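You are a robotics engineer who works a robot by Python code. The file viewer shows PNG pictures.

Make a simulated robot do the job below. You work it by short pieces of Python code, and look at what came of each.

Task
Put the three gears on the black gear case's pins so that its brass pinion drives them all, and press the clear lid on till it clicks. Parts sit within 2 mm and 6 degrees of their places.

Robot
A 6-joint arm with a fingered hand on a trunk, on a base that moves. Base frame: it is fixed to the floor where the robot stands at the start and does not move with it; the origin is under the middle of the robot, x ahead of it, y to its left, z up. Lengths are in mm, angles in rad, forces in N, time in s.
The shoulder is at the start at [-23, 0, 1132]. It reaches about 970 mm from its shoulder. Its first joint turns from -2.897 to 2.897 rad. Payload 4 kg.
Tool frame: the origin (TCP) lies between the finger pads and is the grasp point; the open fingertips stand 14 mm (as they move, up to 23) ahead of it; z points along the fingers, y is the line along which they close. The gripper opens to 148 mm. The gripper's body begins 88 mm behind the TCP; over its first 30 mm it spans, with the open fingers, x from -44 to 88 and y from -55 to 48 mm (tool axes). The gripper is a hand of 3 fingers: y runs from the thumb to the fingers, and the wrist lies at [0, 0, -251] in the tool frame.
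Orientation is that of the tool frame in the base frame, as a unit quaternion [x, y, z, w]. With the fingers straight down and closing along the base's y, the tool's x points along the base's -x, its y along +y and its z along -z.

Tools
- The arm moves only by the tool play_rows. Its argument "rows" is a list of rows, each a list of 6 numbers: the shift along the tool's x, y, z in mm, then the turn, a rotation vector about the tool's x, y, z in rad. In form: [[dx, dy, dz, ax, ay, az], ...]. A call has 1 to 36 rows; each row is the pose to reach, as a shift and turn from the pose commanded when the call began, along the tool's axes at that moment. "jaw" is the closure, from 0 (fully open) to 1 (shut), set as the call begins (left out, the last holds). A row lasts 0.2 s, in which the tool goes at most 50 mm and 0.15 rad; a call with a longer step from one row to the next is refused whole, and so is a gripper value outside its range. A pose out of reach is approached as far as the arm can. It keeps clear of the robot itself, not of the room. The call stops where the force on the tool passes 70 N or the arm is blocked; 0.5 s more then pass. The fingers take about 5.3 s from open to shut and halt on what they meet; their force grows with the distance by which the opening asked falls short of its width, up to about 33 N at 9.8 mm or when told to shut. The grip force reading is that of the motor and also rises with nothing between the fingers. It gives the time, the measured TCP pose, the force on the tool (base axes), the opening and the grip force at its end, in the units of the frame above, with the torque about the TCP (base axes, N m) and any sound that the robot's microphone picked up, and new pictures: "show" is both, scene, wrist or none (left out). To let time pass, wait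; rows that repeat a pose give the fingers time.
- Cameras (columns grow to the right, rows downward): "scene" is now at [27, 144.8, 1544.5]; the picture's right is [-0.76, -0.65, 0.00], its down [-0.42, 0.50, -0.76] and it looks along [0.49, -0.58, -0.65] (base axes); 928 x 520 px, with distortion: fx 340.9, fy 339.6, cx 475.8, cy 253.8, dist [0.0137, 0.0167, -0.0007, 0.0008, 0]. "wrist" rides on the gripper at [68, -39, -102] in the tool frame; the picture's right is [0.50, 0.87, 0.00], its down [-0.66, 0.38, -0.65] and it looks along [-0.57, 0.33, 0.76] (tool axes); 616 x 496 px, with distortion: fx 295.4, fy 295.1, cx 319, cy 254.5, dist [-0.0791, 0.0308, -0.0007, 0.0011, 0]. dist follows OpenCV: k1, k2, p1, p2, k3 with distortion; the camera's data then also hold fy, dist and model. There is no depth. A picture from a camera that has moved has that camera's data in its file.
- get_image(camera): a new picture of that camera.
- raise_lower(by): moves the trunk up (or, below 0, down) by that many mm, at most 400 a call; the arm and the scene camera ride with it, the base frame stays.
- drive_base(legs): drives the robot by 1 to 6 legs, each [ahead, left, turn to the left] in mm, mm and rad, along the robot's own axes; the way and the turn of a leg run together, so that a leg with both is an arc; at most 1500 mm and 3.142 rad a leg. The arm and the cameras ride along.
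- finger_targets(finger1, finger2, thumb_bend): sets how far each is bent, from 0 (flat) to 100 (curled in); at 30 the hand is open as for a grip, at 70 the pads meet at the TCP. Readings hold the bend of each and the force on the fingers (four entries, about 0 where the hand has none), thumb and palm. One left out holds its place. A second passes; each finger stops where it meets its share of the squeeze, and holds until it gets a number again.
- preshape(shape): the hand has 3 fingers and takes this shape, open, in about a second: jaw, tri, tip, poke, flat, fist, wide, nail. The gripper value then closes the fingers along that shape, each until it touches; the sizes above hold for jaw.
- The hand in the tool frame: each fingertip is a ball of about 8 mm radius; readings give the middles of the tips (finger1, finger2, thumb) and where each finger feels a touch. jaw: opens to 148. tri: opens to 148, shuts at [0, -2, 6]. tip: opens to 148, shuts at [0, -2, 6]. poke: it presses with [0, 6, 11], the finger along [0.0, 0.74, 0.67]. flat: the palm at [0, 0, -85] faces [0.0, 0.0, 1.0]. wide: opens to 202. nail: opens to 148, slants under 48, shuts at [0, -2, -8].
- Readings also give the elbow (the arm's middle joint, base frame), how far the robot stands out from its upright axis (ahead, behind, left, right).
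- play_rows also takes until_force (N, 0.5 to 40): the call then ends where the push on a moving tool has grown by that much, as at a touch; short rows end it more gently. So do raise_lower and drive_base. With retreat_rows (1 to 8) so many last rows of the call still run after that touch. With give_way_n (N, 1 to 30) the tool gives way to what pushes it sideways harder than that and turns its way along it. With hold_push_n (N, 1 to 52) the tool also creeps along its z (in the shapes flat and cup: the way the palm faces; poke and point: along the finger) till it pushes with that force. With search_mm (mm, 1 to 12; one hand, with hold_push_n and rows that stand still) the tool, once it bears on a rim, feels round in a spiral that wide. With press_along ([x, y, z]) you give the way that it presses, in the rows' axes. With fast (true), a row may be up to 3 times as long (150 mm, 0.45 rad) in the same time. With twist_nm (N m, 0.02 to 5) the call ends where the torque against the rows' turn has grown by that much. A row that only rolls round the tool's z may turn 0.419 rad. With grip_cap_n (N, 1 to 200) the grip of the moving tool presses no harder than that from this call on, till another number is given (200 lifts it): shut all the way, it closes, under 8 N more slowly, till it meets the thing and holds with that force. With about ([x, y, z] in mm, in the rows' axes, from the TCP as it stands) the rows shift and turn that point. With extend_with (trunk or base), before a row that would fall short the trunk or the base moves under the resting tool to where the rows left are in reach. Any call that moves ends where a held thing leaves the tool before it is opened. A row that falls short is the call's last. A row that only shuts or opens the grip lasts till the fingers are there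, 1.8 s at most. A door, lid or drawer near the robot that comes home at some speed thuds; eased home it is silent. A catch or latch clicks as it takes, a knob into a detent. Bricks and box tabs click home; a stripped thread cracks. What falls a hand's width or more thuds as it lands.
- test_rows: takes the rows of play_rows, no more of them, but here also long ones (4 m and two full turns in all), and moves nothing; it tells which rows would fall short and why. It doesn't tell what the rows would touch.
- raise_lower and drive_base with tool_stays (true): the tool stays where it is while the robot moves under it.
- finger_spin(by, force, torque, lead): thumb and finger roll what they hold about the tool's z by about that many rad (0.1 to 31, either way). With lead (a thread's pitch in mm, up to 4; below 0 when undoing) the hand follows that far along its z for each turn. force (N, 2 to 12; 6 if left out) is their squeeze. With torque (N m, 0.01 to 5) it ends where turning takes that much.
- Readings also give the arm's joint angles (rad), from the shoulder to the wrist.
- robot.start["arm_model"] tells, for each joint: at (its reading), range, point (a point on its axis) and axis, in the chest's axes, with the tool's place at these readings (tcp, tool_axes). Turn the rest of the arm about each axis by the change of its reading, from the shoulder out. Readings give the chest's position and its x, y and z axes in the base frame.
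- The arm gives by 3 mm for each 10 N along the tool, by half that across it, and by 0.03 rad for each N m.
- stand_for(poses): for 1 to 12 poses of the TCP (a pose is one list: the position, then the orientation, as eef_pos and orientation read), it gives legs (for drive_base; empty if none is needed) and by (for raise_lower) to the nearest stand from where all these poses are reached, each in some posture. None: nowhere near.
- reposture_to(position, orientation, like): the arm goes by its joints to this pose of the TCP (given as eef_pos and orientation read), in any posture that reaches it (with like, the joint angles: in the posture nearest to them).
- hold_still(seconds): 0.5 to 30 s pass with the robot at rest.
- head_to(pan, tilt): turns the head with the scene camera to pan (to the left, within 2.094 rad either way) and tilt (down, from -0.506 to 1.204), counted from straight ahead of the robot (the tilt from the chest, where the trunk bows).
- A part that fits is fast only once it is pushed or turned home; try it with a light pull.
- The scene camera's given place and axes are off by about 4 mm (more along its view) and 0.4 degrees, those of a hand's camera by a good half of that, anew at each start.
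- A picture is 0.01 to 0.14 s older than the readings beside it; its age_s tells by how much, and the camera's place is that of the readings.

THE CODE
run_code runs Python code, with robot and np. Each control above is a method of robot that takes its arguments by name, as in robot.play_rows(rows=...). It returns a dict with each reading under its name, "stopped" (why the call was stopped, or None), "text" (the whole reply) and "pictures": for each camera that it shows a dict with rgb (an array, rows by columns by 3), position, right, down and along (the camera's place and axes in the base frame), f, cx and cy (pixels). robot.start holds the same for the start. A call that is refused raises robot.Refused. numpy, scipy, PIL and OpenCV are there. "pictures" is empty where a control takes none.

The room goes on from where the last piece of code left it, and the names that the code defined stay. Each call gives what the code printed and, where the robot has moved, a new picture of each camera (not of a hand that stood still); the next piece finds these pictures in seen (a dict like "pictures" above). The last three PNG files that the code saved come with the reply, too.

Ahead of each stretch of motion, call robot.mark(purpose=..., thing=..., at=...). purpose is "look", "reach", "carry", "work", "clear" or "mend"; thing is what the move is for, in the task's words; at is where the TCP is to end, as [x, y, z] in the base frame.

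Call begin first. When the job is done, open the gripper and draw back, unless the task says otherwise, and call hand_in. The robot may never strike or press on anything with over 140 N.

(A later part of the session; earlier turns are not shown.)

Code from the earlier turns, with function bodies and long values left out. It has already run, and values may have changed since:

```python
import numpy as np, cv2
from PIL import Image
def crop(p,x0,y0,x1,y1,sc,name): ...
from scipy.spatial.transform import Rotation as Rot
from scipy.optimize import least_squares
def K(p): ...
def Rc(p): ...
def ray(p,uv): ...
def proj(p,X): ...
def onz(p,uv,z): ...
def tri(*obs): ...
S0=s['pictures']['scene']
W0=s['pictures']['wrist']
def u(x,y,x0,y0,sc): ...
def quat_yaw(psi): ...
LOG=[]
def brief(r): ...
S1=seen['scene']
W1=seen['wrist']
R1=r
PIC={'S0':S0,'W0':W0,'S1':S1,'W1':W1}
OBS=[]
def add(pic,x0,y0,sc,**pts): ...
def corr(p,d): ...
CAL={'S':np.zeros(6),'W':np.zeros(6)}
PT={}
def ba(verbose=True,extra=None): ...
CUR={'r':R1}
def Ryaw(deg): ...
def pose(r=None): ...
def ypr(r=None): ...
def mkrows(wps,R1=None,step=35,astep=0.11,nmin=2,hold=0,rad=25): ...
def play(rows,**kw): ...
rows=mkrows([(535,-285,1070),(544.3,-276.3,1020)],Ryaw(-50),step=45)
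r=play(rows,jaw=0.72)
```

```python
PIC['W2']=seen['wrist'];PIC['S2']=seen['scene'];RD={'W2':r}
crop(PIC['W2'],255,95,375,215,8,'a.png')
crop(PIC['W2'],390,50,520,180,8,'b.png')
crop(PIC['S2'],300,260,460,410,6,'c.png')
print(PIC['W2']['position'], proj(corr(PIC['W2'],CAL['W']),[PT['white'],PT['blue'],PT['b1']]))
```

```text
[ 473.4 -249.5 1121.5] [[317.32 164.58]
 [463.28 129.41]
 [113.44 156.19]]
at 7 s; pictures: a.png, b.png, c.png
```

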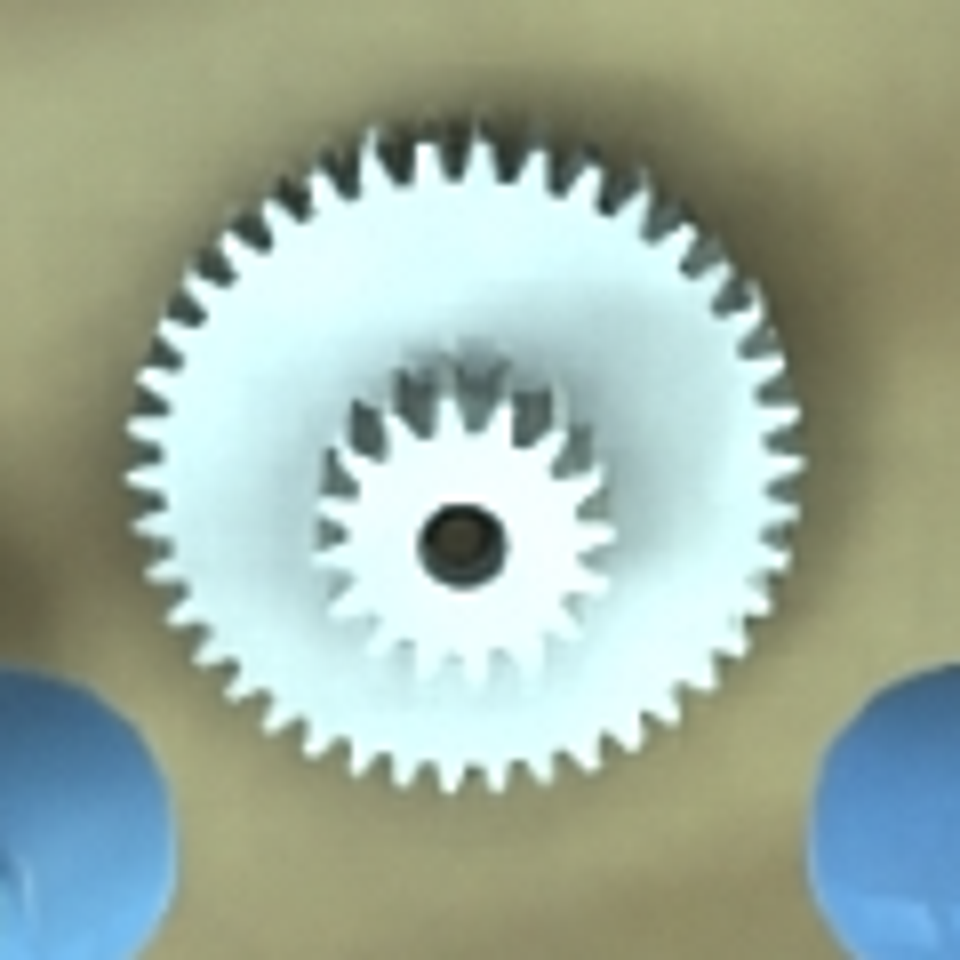

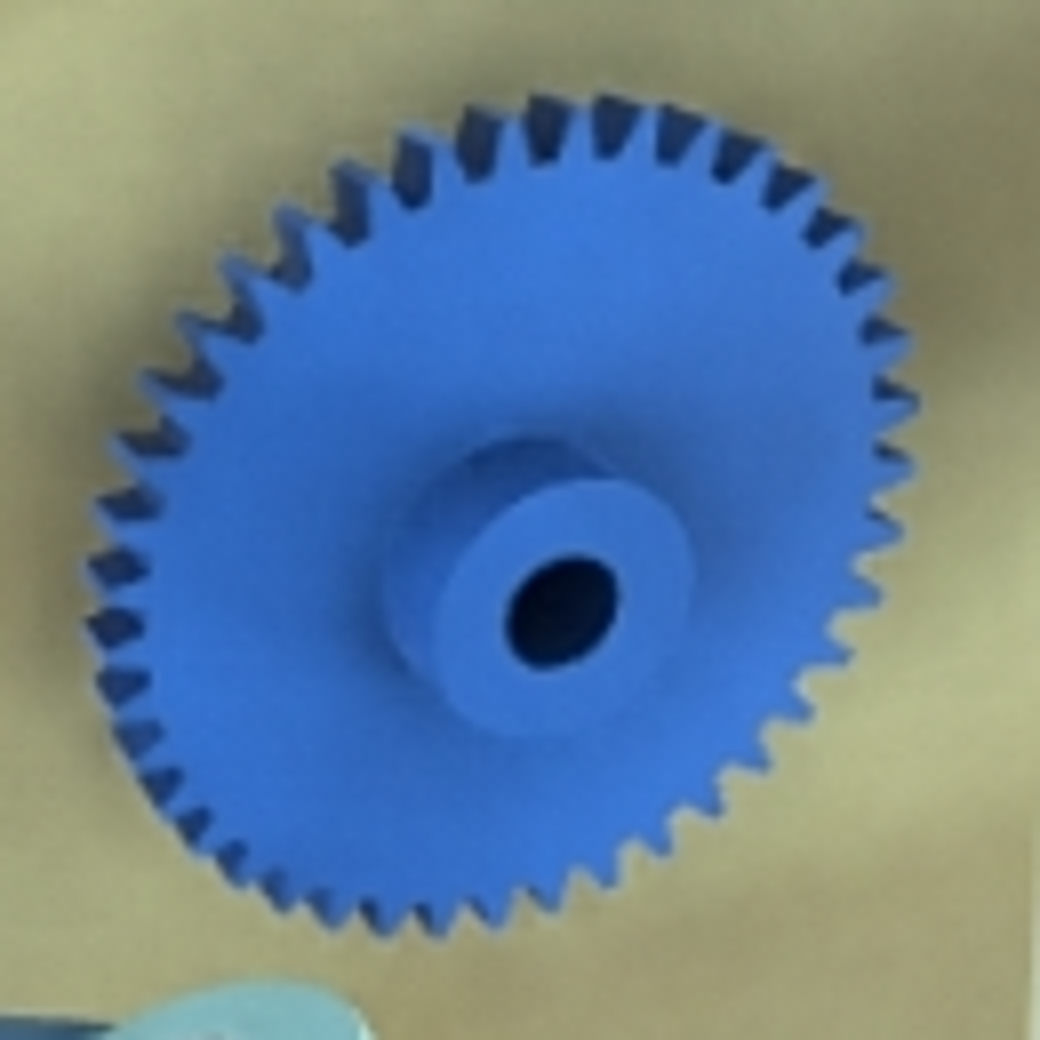

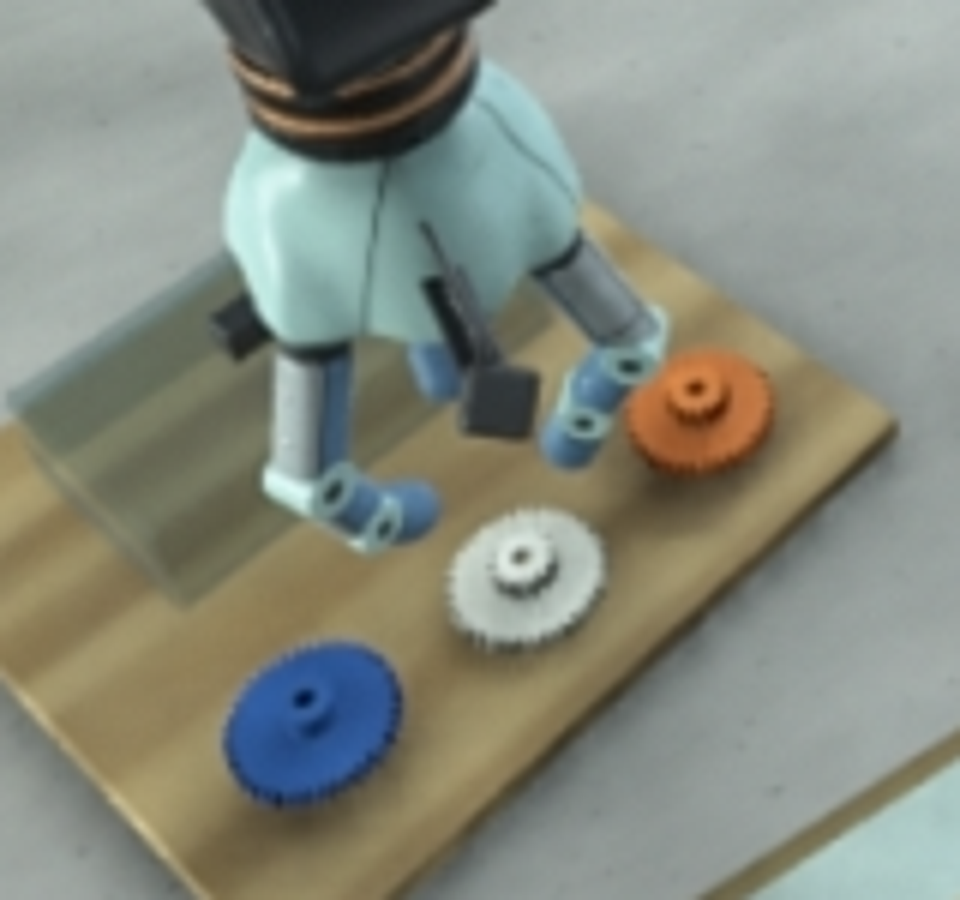

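```python
add('W2',255,95,8,white=(463,546))
add('W2',390,50,8,blue=(561,612))
add('W2',0,0,1,b1=(107.5,153.5))
sol=ba()
def overlay(p,curves,x0,y0,x1,y1,sc,name):
    im=np.array(Image.fromarray(p['rgb']).crop((x0,y0,x1,y1)).resize((int((x1-x0)*sc),int((y1-y0)*sc)),Image.BICUBIC))
    for X,col in curves:
        uv=(proj(p,X)+0.5-[x0,y0])*sc
        for a in uv: cv2.circle(im,(int(round(a[0])),int(round(a[1]))),1,col,-1)
    Image.fromarray(im).save(name)
def circ(c,r,n=90): t=np.linspace(0,2*np.pi,n,endpoint=False); return np.array(c)+r*np.c_[np.cos(t),np.sin(t),0*t]
def ball(p,c,r=8):
    d=c-p['position'];d/=np.linalg.norm(d);a=np.cross(d,[0,0,1.]);a/=np.linalg.norm(a);b=np.cross(d,a);t=np.linspace(0,2*np.pi,60)
    return c+r*(np.outer(np.cos(t),a)+np.outer(np.sin(t),b))
def tips(r): p,R=pose(r);return p+R.apply(np.array(r['fingertips']))
q=corr(PIC['W2'],CAL['W'])
overlay(q,[(ball(q,c),(255,0,0)) for c in tips(r)],220,160,420,320,6,'a.png')
crop(PIC['W2'],90,135,130,175,16,'b.png')
```

```text
b1 [ 493.22 -405.37  933.39] [1.13 1.13 2.67]
b2 [ 490.   -147.74  931.97] [1.72 1.53 3.05]
b3 [ 737.5  -144.34  934.29] [2.85 1.61 3.51]
blue [ 540.36 -196.11  969.28] [1.47 1.37 2.86]
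c1 [ 496.93 -487.74  941.29] [1.24 1.16 2.88]
c2 [ 398.76 -459.47  939.36] [1.19 1.22 2.76]
c3 [ 351.29 -627.85  939.03] [1.22 1.27 3.11]
c4 [ 450.56 -656.28  939.03] [1.4  1.26 3.27]
orange [ 542.53 -356.73  960.68] [1.33 1.21 2.81]
p1 [ 425.53 -529.71  971.13] [1.09 1.09 2.72]
p2 [ 428.12 -564.76  971.09] [1.07 1.1  2.76]
p3 [ 407.47 -592.98  971.12] [1.19 1.15 2.93]
pin [ 446.73 -501.19  950.22] [1.31 1.16 2.99]
white [ 541.19 -275.89  951.15] [1.29 1.33 2.82]
calS [ 3.11  0.6  -3.12] [ 0.13 -0.15  0.08] calW [ 2.14 -0.22 -0.17] [ 0.12  0.13 -0.04] sdW [1.42 1.79 2.34] [0.14 0.15 0.13] rms px 0.15376969643941008
at 7 s; pictures: a.png, b.png
```

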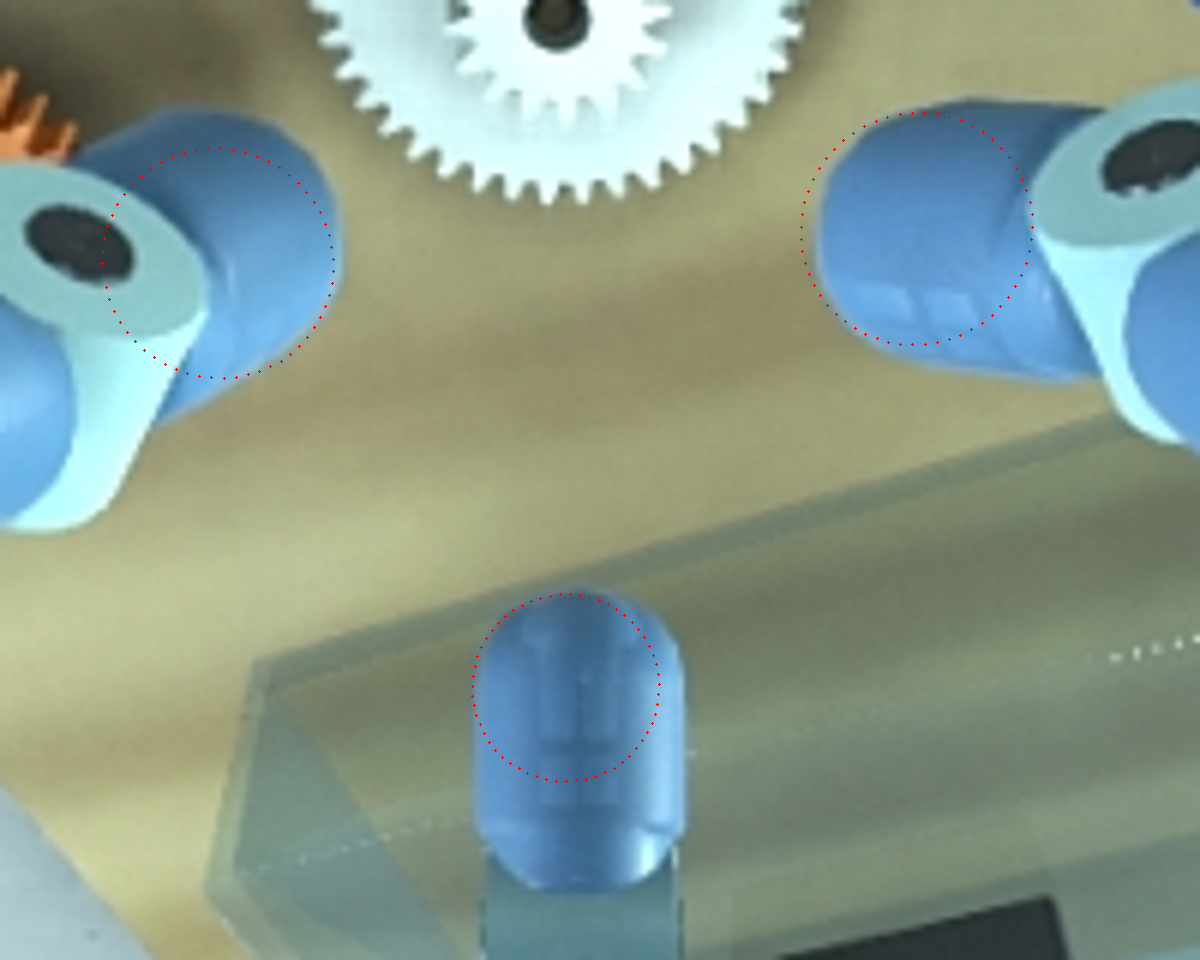

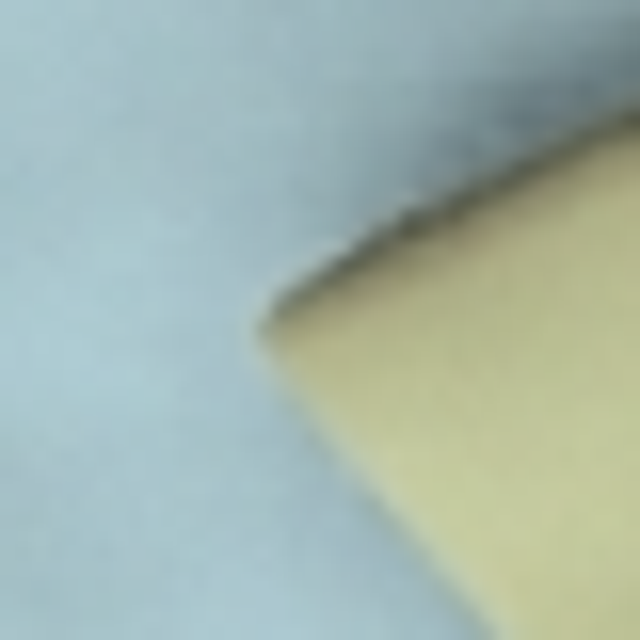

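```python
from scipy.ndimage import map_coordinates
from scipy.optimize import minimize
add('W2',90,135,16,b1=(262,338))
def samp(img,p,X):
    uv=proj(p,X);return map_coordinates(img,[uv[:,1],uv[:,0]],order=1,mode='nearest')
TH=np.linspace(0,2*np.pi,720,endpoint=False)
def harm(img,p,c,r,N,mask=None):
    v=samp(img,p,circ(c,r,720));w=np.ones(720) if mask is None else mask.astype(float)
    v=v-(v*w).sum()/w.sum();return (v*w*np.exp(1j*N*TH)).sum()/w.sum()
def fitring(img,p,c,r,N,mask=None,rng=3):
    best=max(((abs(harm(img,p,c+[dx,dy,0],r,N,mask)),dx,dy) for dx in np.arange(-rng,rng+.1,.5) for dy in np.arange(-rng,rng+.1,.5)))
    m=minimize(lambda d:-abs(harm(img,p,c+[d[0],d[1],0],r,N,mask)),best[1:],method='Nelder-Mead',options=dict(initial_simplex=np.array(best[1:])+np.array([[0,0],[.3,0],[0,.3]])))
    c2=c+[m.x[0],m.x[1],0];h=harm(img,p,c2,r,N,mask)
    return c2,round(abs(h),1),round(np.degrees(np.angle(h))/N,2)
def rect(p,c,half,ppm,name=None,z=None):
    n=int(2*half*ppm);g=(np.arange(n)+.5)/ppm-half
    X=np.stack(np.meshgrid(g,-g),-1).reshape(-1,2)   # right=+x, up=+y
    P=np.c_[X+np.array(c)[:2],np.full(len(X),c[2] if z is None else z)]
    uv=proj(p,P).reshape(n,n,2).astype(np.float32)
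    im=cv2.remap(p['rgb'],uv[...,0],uv[...,1],cv2.INTER_CUBIC)
    if name: Image.fromarray(im).save(name)
    return im
sol=ba(False)
q=corr(PIC['W2'],CAL['W']);B=q['rgb'][...,2].astype(float)
c=PT['white'];print(c,PT['blue'],PT['b1'])
for N in (15,16,17): print(N,fitring(B,q,c,10,N))
for N in (39,40,41,42):print(N,fitring(B,q,c-[0,0,12],24.8,N))
for dz in (10,12,14): print('white',dz,fitring(B,q,c-[0,0,dz],24.8,40),'blue',fitring(B,q,PT['blue']-[0,0,dz],24.8,40))
im=rect(q,c-[0,0,12],32,14)
for rr in (26.25,23.4,11.25): cv2.circle(im,(448,448),int(rr*14),(255,0,0),1)
Image.fromarray(im).save('a.png')
im=rect(q,PT['blue']-[0,0,12],32,14)
for rr in (26.25,23.4,8): cv2.circle(im,(448,448),int(rr*14),(255,0,0),1)
Image.fromarray(im).save('b.png')
```

```text
calS [ 3.52  0.63 -2.82] [ 0.2  -0.16  0.11] calW [ 1.97 -0.15 -0.15] [ 0.07  0.1  -0.02] sdW [1.42 1.79 2.34] [0.14 0.15 0.13] rms px 0.16176774062250565
[ 540.91 -276.08  952.24] [ 540.04 -196.76  970.5 ] [ 494.01 -406.4   934.57]
15 (array([ 540.05, -276.04,  952.24]), np.float64(20.7), np.float64(-2.85))
16 (array([ 540.96, -276.11,  952.24]), np.float64(24.3), np.float64(8.18))
17 (array([ 541.7 , -276.47,  952.24]), np.float64(18.2), np.float64(-4.36))
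39 (array([ 540.96, -277.19,  940.24]), np.float64(28.0), np.float64(-1.98))
40 (array([ 541.68, -276.48,  940.24]), np.float64(38.0), np.float64(3.73))
41 (array([ 542.48, -276.48,  940.24]), np.float64(19.3), np.float64(-0.77))
42 (array([ 540.88, -278.56,  940.24]), np.float64(8.2), np.float64(-1.72))
white 10 (array([ 540.93, -276.13,  942.24]), np.float64(39.2), np.float64(3.74)) blue (array([ 540.09, -196.75,  960.5 ]), np.float64(18.8), np.float64(3.76))
white 12 (array([ 541.68, -276.48,  940.24]), np.float64(38.0), np.float64(3.73)) blue (array([ 540.87, -196.13,  958.5 ]), np.float64(19.0), np.float64(3.73))
white 14 (array([ 542.42, -276.84,  938.24]), np.float64(35.4), np.float64(3.7)) blue (array([ 541.68, -195.55,  956.5 ]), np.float64(18.2), np.float64(3.68))
at 7 s; pictures: a.png, b.png
```

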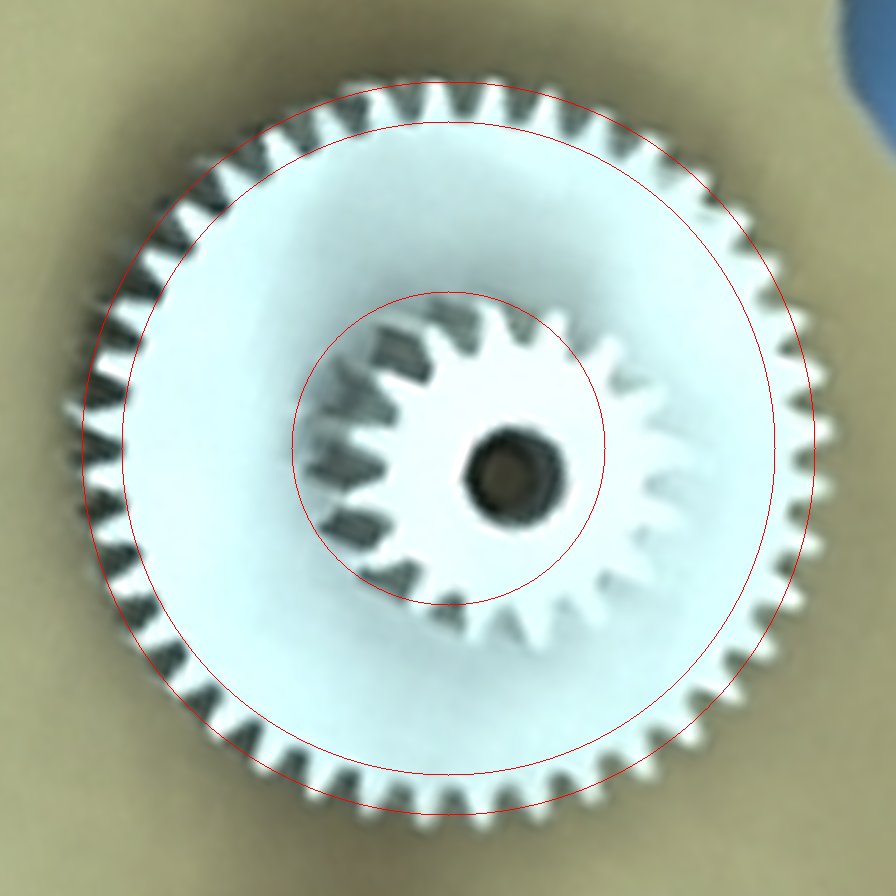

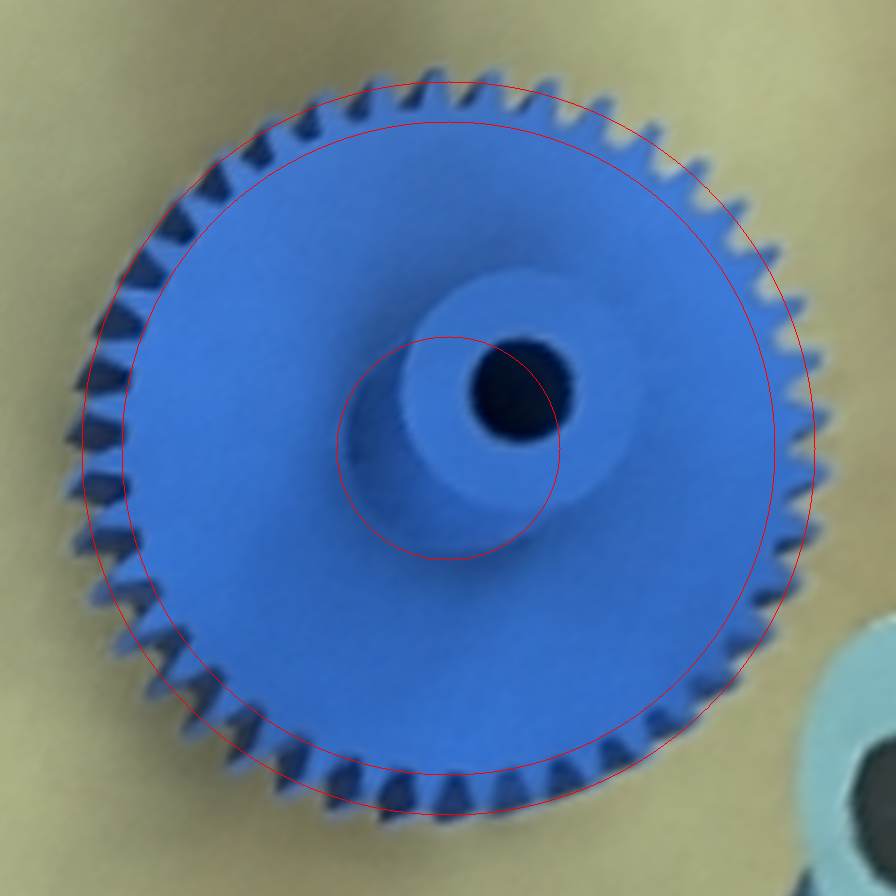

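```python
robot.mark(purpose='reach',thing='white gear',at=[541,-276.3,956])
r=play(mkrows([(541,-276.3,964)],Ryaw(-50),step=20),jaw=0.79,show='wrist')
PIC['W3']=r['pictures']['wrist'];RD['W3']=r
q=corr(PIC['W3'],CAL['W'])
overlay(q,[(ball(q,c),(255,0,0)) for c in tips(r)]+[(circ(PT['white'],3.4,30),(0,255,0)),(circ(PT['white']-[0,0,10],26.5),(0,255,0))],240,150,400,310,6,'a.png')
```

```text
time: 7.7
eef_pos: [540.9, -277.5, 965.2]
ft_force: [0.5, -0.1, -0.3]
moment: [0.04, 0.01, 0.0]
finger_gap: 31.1
grasp_force: 0.0
bend: [62.0, 62.0, 62.0]
finger forces: [0.0, 0.0, 0.1, 0.0, 0.1, 0.0]
fingertips: [[20.4, 12.3, 5.4], [-20.9, 12.0, 5.4], [1.0, -23.5, 6.1]]
joint angles: [0.091, 0.293, 0.0, 2.033, 0.028, 0.688, -0.812]
joints allow a turn about the tool's z of: [3.84, -2.094]
robot x, y, heading: [129.1, -238.1, 0.001]
chest position: [75.5, -240.1, 1135.7]
yaw,tilt [-50.06   0.37  -0.3 ]
at 8 s; pictures: scene, wrist, a.png
```

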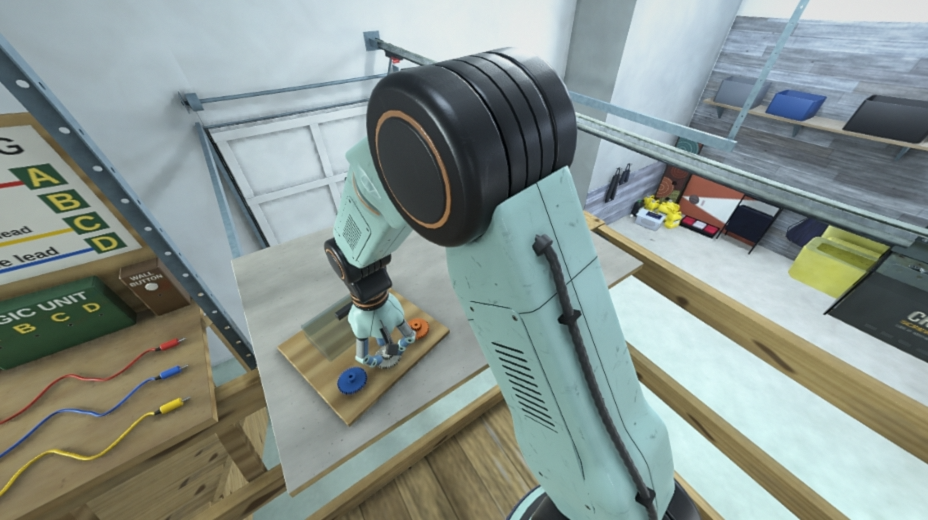

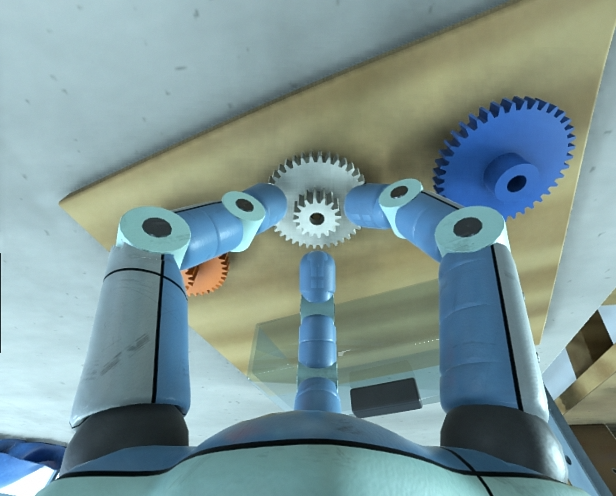

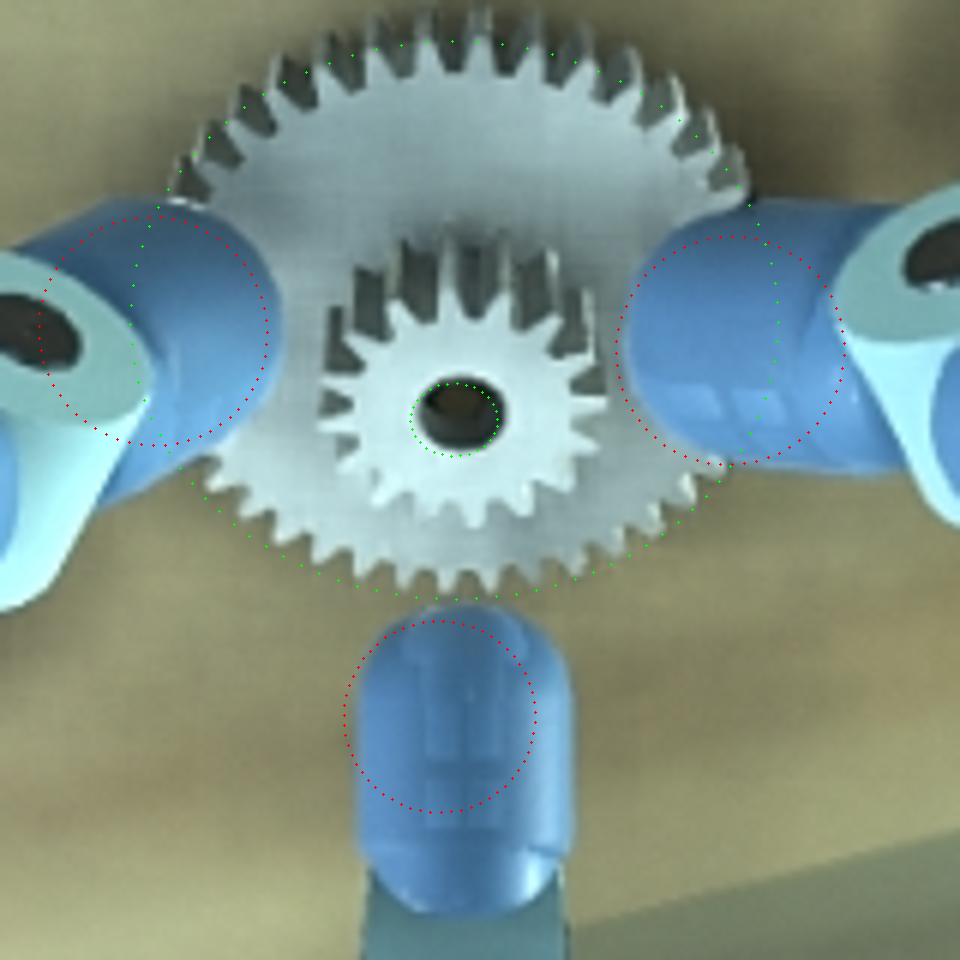

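```python
add('W3',240,150,6,white=(463,413))
def line(d,n,dR=None):
    p,R=pose();v=R.inv().apply(np.array(d,float));w=np.zeros(3) if dR is None else R.inv().apply(np.radians(dR))
    return [[float(a) for a in np.r_[v,w]*(i+1)/n] for i in range(n)]
r=play(line([0,0.6,-14],10,dR=[-0.2,0.2,0]),until_force=2,show='wrist')
crop(r['pictures']['wrist'],240,160,400,320,6,'a.png')
crop(PIC['W3'],480,145,550,215,10,'b.png')
crop(PIC['W3'],40,185,80,225,16,'c.png')
```

```text
time: 9.5
eef_pos: [539.7, -276.5, 958.6]
ft_force: [-0.2, 0.3, 1.9]
moment: [-0.03, -0.04, 0.0]
finger_gap: 30.6
grasp_force: 0.1
bend: [62.0, 62.0, 62.0]
finger forces: [0.1, 1.3, 0.0, 0.0, 0.1, 0.0]
fingertips: [[20.4, 12.3, 5.4], [-19.9, 12.2, 5.6], [1.0, -23.5, 6.1]]
touch: [-, [-19.4, 8.6, 15.2], -]
joint angles: [0.091, 0.304, 0.0, 2.039, 0.028, 0.67, -0.812]
joints allow a turn about the tool's z of: [3.84, -2.094]
robot x, y, heading: [129.1, -238.1, 0.001]
chest position: [75.4, -240.0, 1135.7]
stopped in row 6: the force on the tool changed by as much as was asked; the commanded pose now lies on the row's line, as far along as the tool got
yaw,tilt [-49.9    0.26  -0.25]
at 9 s; pictures: scene, wrist, a.png, b.png, c.png
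```

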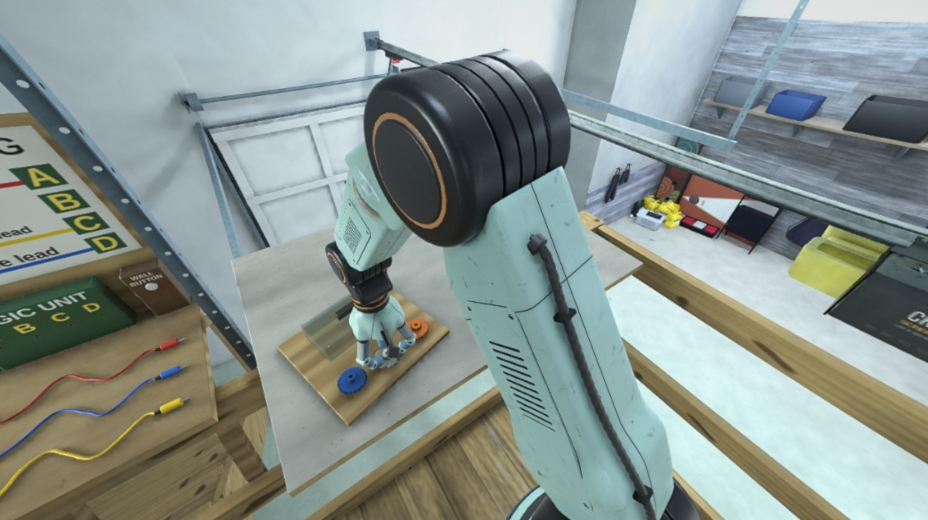

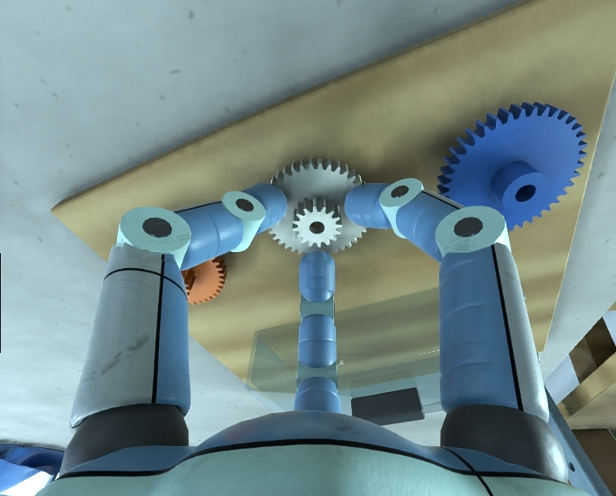

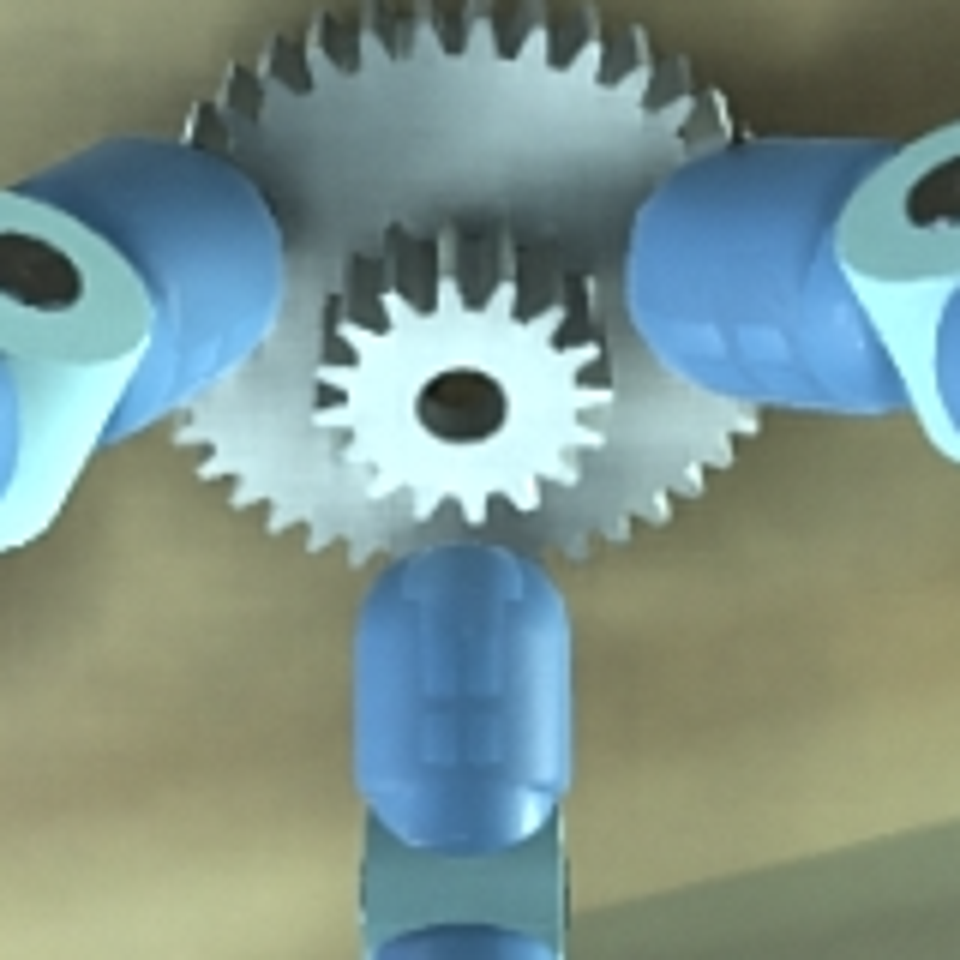

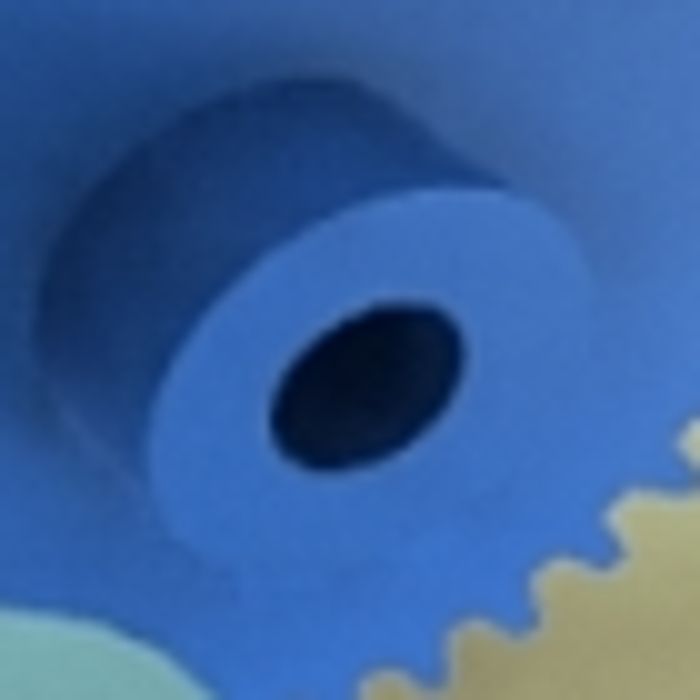

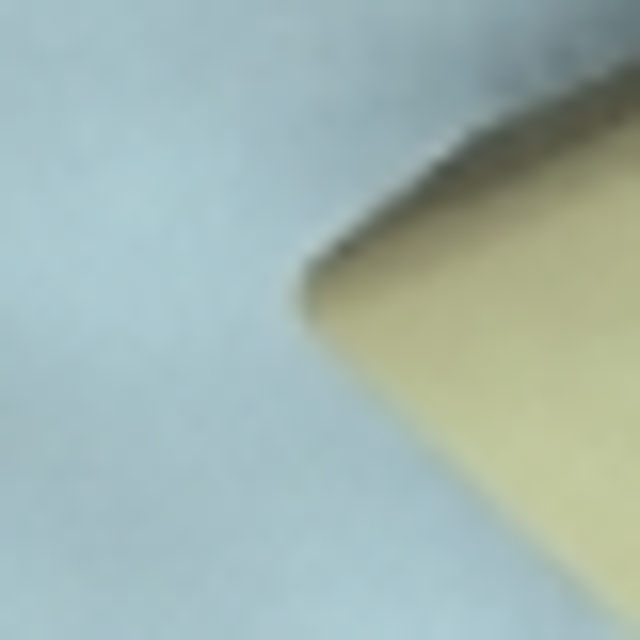

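```python
PIC['W4']=r['pictures']['wrist'];RD['W4']=r
add('W4',240,160,6,white=(462,405));add('W3',480,145,10,blue=(367,386));add('W3',40,185,16,b1=(303,318))
robot.mark(purpose='reach',thing='white gear',at=[540,-276.5,958.8])
r=play([[0,0,-0.2,0,0,0]]*3,jaw=1.0,grip_cap_n=18,show='wrist')
PIC['W5']=r['pictures']['wrist'];RD['W5']=r
crop(r['pictures']['wrist'],240,145,400,305,6,'a.png')
```

```text
time: 11.2
eef_pos: [541.0, -276.6, 958.3]
ft_force: [0.3, 1.2, -0.2]
mean force: [1.97, 1.27, 0.53]
moment: [-0.01, -0.05, -0.01]
finger_gap: 19.1
grasp_force: 17.8
bend: [68.0, 68.0, 64.0]
finger forces: [15.5, 15.7, 0.0, 0.0, 12.2, 0.0]
fingertips: [[12.3, 5.8, 4.7], [-11.7, 6.5, 5.7], [-0.5, -16.6, 3.6]]
touch: [[7.2, 4.3, 4.8], [-6.4, 4.2, 4.9], [-0.7, -10.6, 4.1]]
joint angles: [0.091, 0.305, 0.0, 2.039, 0.028, 0.668, -0.813]
joints allow a turn about the tool's z of: [3.84, -2.094]
robot x, y, heading: [129.1, -238.1, 0.001]
chest position: [75.7, -239.9, 1135.7]
yaw,tilt [-49.9    0.26  -0.25]
at 11 s; pictures: scene, wrist, a.png
```

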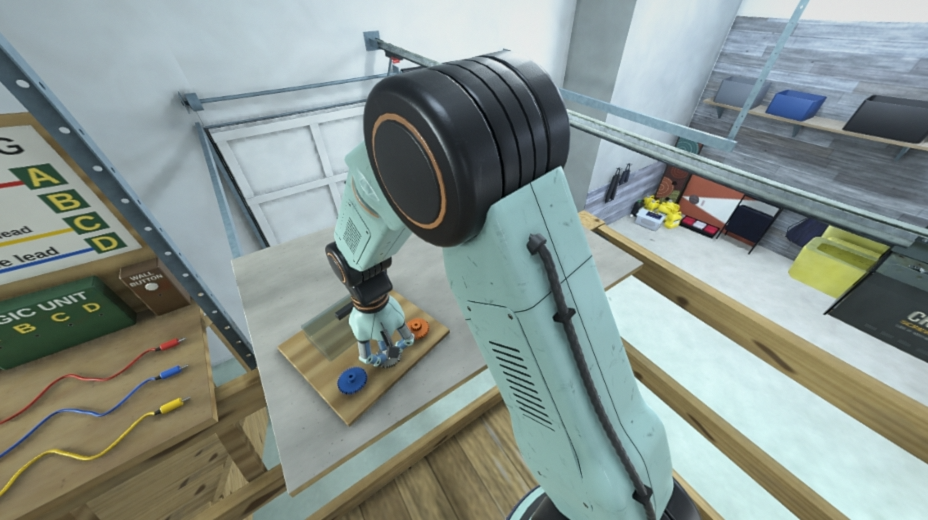

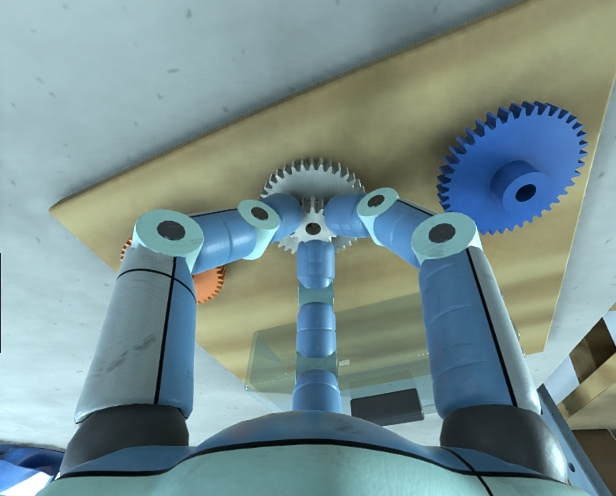

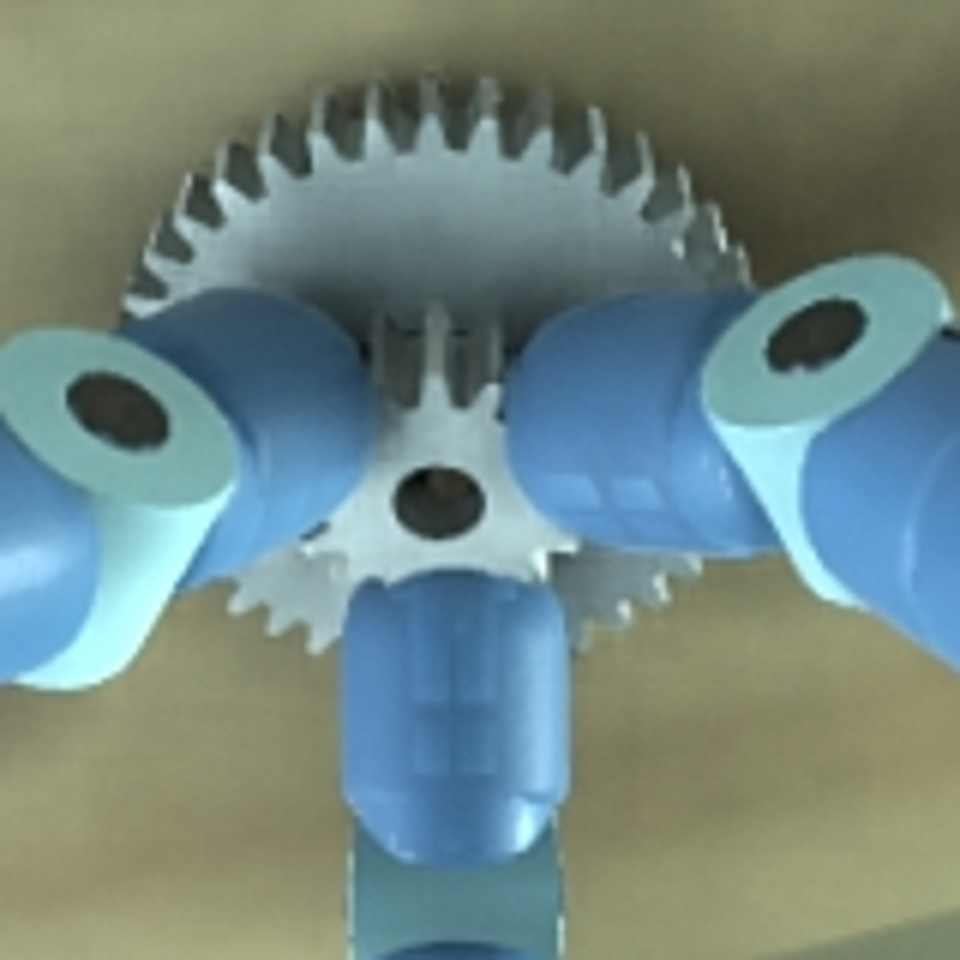

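```python
robot.mark(purpose='carry',thing='white gear',at=[425.5,-530,965])
def lift_rows(wps,R1,first=(4,12),**kw):
    # gentle straight start, then the flowing path
    p0,R0=pose();keep=CUR['r']
    CUR['r']=dict(keep,eef_pos=list(p0+[0,0,first[-1]]))
    rows=np.array(mkrows(wps,R1,**kw));CUR['r']=keep
    rows[:,:3]+=R0.inv().apply([0,0,first[-1]])
    return [[float(a) for a in np.r_[R0.inv().apply([0,0,h]),0,0,0]] for h in first]+rows.tolist()
r=play(lift_rows([(541,-276.6,1032),(460,-521,1025)],Ryaw(-50),step=38,hold=1),show='wrist')
PIC['W6']=r['pictures']['wrist'];RD['W6']=r
crop(r['pictures']['wrist'],240,145,400,305,6,'a.png')
crop(r['pictures']['wrist'],80,20,440,240,4,'b.png')
```

```text
time: 14.2
eef_pos: [457.6, -522.5, 1025.4]
ft_force: [-0.1, 0.9, -0.2]
moment: [-0.04, 0.02, 0.04]
finger_gap: 19.1
grasp_force: 17.7
bend: [68.0, 68.0, 64.0]
finger forces: [15.3, 15.7, 0.1, 0.0, 12.9, 0.1]
fingertips: [[11.4, 6.4, 5.2], [-11.7, 6.5, 5.7], [-0.5, -16.6, 3.6]]
touch: [[7.7, 4.3, 4.9], [-6.7, 4.0, 5.1], [0.0, -11.8, 3.6]]
joint angles: [0.705, 0.25, 0.0, 1.925, 0.108, 0.874, -1.471]
joints allow a turn about the tool's z of: [4.363, -1.571]
robot x, y, heading: [129.1, -238.1, 0.001]
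chest position: [75.5, -240.2, 1135.7]
yaw,tilt [-50.05   0.21  -0.1 ]
at 14 s; pictures: scene, wrist, a.png, b.png
```

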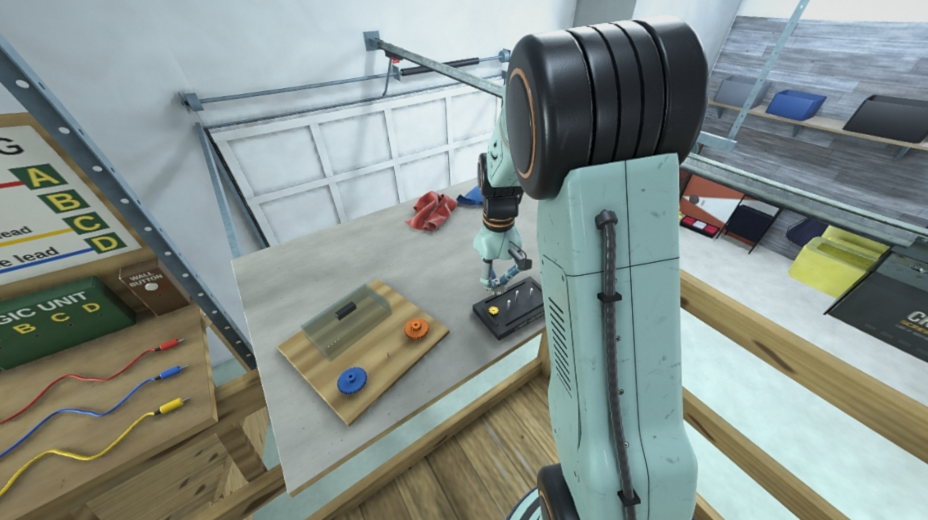

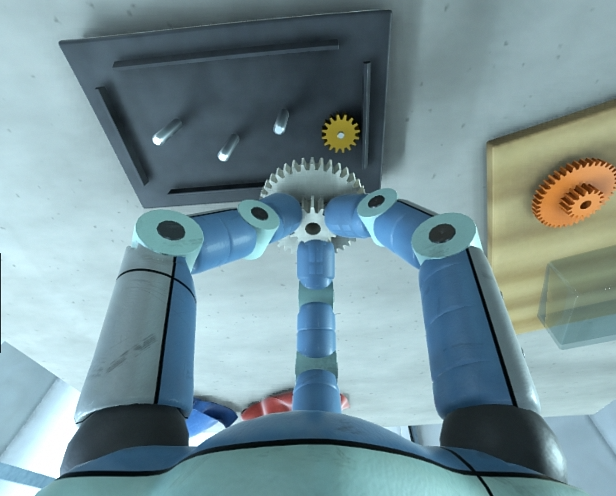

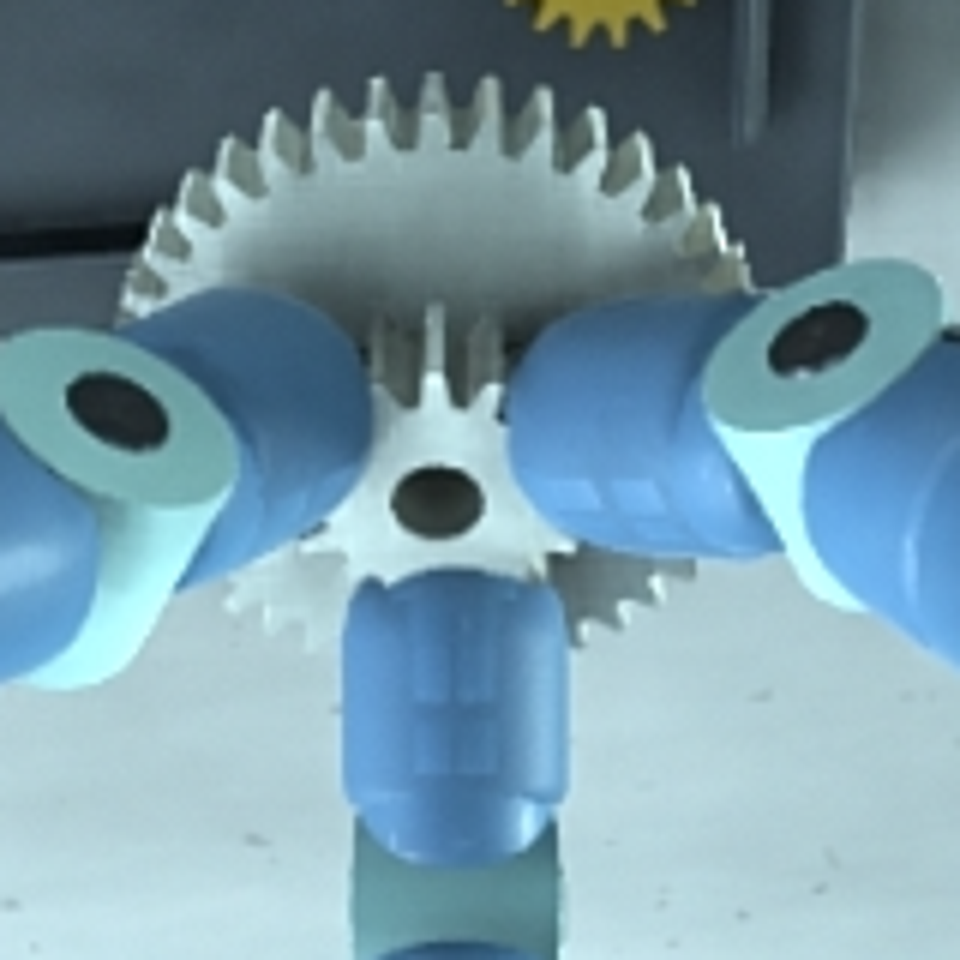

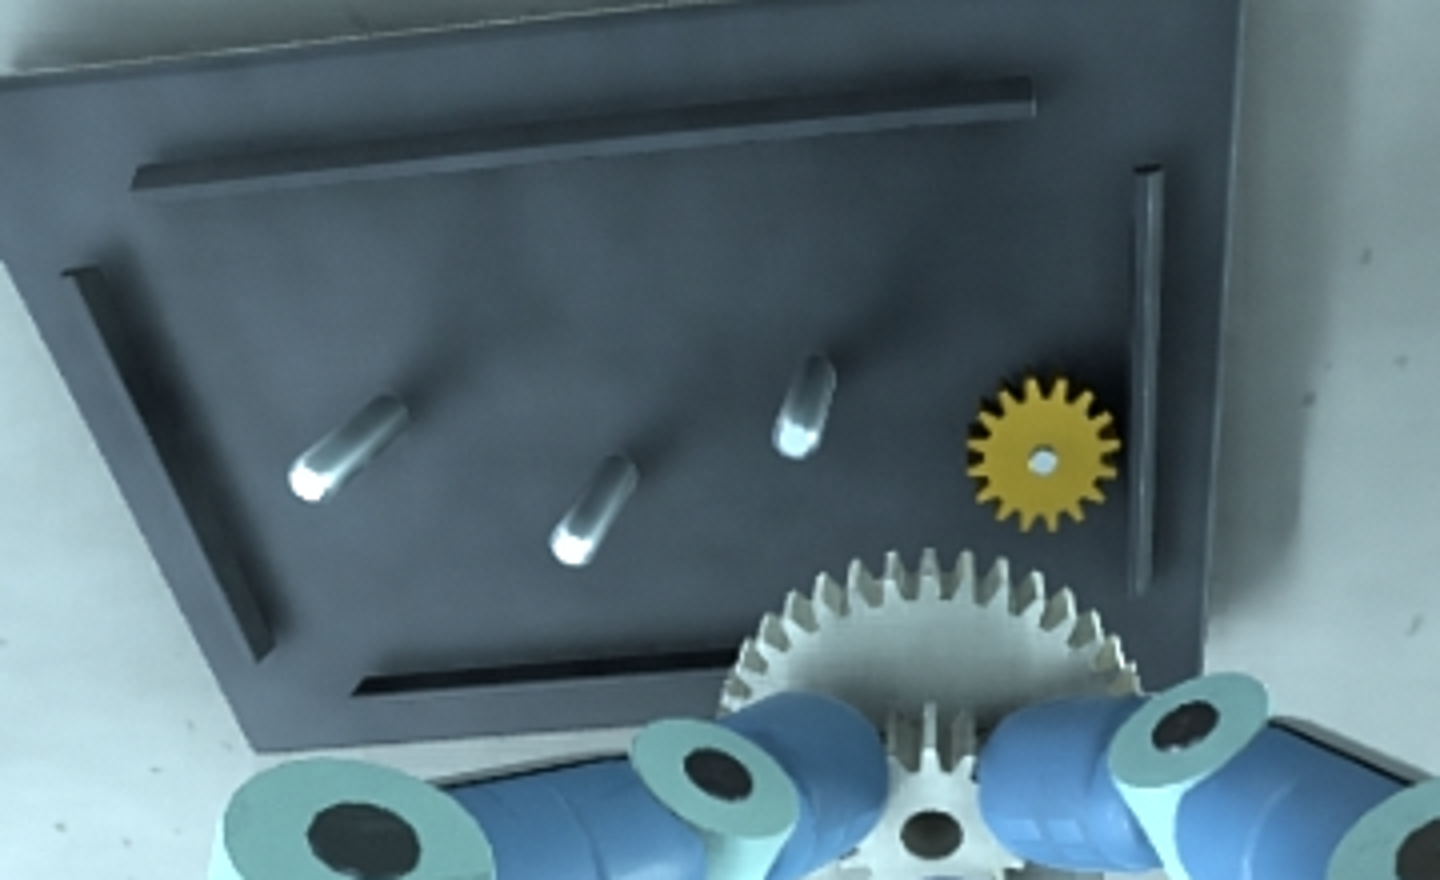

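```python
def sheet(pic,pts,name,half=14,sc=12,cols=4,gain=1.0):
    p=PIC[pic];tiles=[];org={}
    for n,uv in pts.items():
        x0,y0=int(round(uv[0]))-half,int(round(uv[1]))-half;org[n]=(x0,y0)
        im=np.array(Image.fromarray(p['rgb']).crop((x0,y0,x0+2*half,y0+2*half)).resize((2*half*sc,)*2,Image.BICUBIC))
        im=np.ascontiguousarray((255*(im/255.)**(1/gain)).astype(np.uint8))
        a=(np.array(uv)+.5-[x0,y0])*sc
        cv2.drawMarker(im,(int(a[0]),int(a[1])),(255,0,0),cv2.MARKER_CROSS,10,1)
        cv2.putText(im,'%s %.1f %.1f'%(n,*uv),(4,16),0,.5,(255,255,0),1);tiles.append(im)
    while len(tiles)%cols: tiles.append(np.zeros_like(tiles[0]))
    Image.fromarray(np.vstack([np.hstack(tiles[i:i+cols]) for i in range(0,len(tiles),cols)])).save(name)
    SH[pic]=(list(pts),org,half,sc,cols)
SH={}
def addsheet(pic,**pts):
    names,org,half,sc,cols=SH[pic]
    for n,a in pts.items():
        i=names.index(n);w=2*half*sc
        add(pic,*org[n],sc,**{n:(a[0]-w*(i%cols),a[1]-w*(i//cols))})
sheet('W6',dict(p1=u(796,436,80,20,4),p2=u(573,544,80,20,4),p3=u(312,478,80,20,4),pin=u(1043,461,80,20,4),c2=(391,10),c3=(58,41),c4=u(255,752,80,20,4),orange=(584,205)),'a.png',gain=1.3)
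```

```text
at 14 s; pictures: a.png
```

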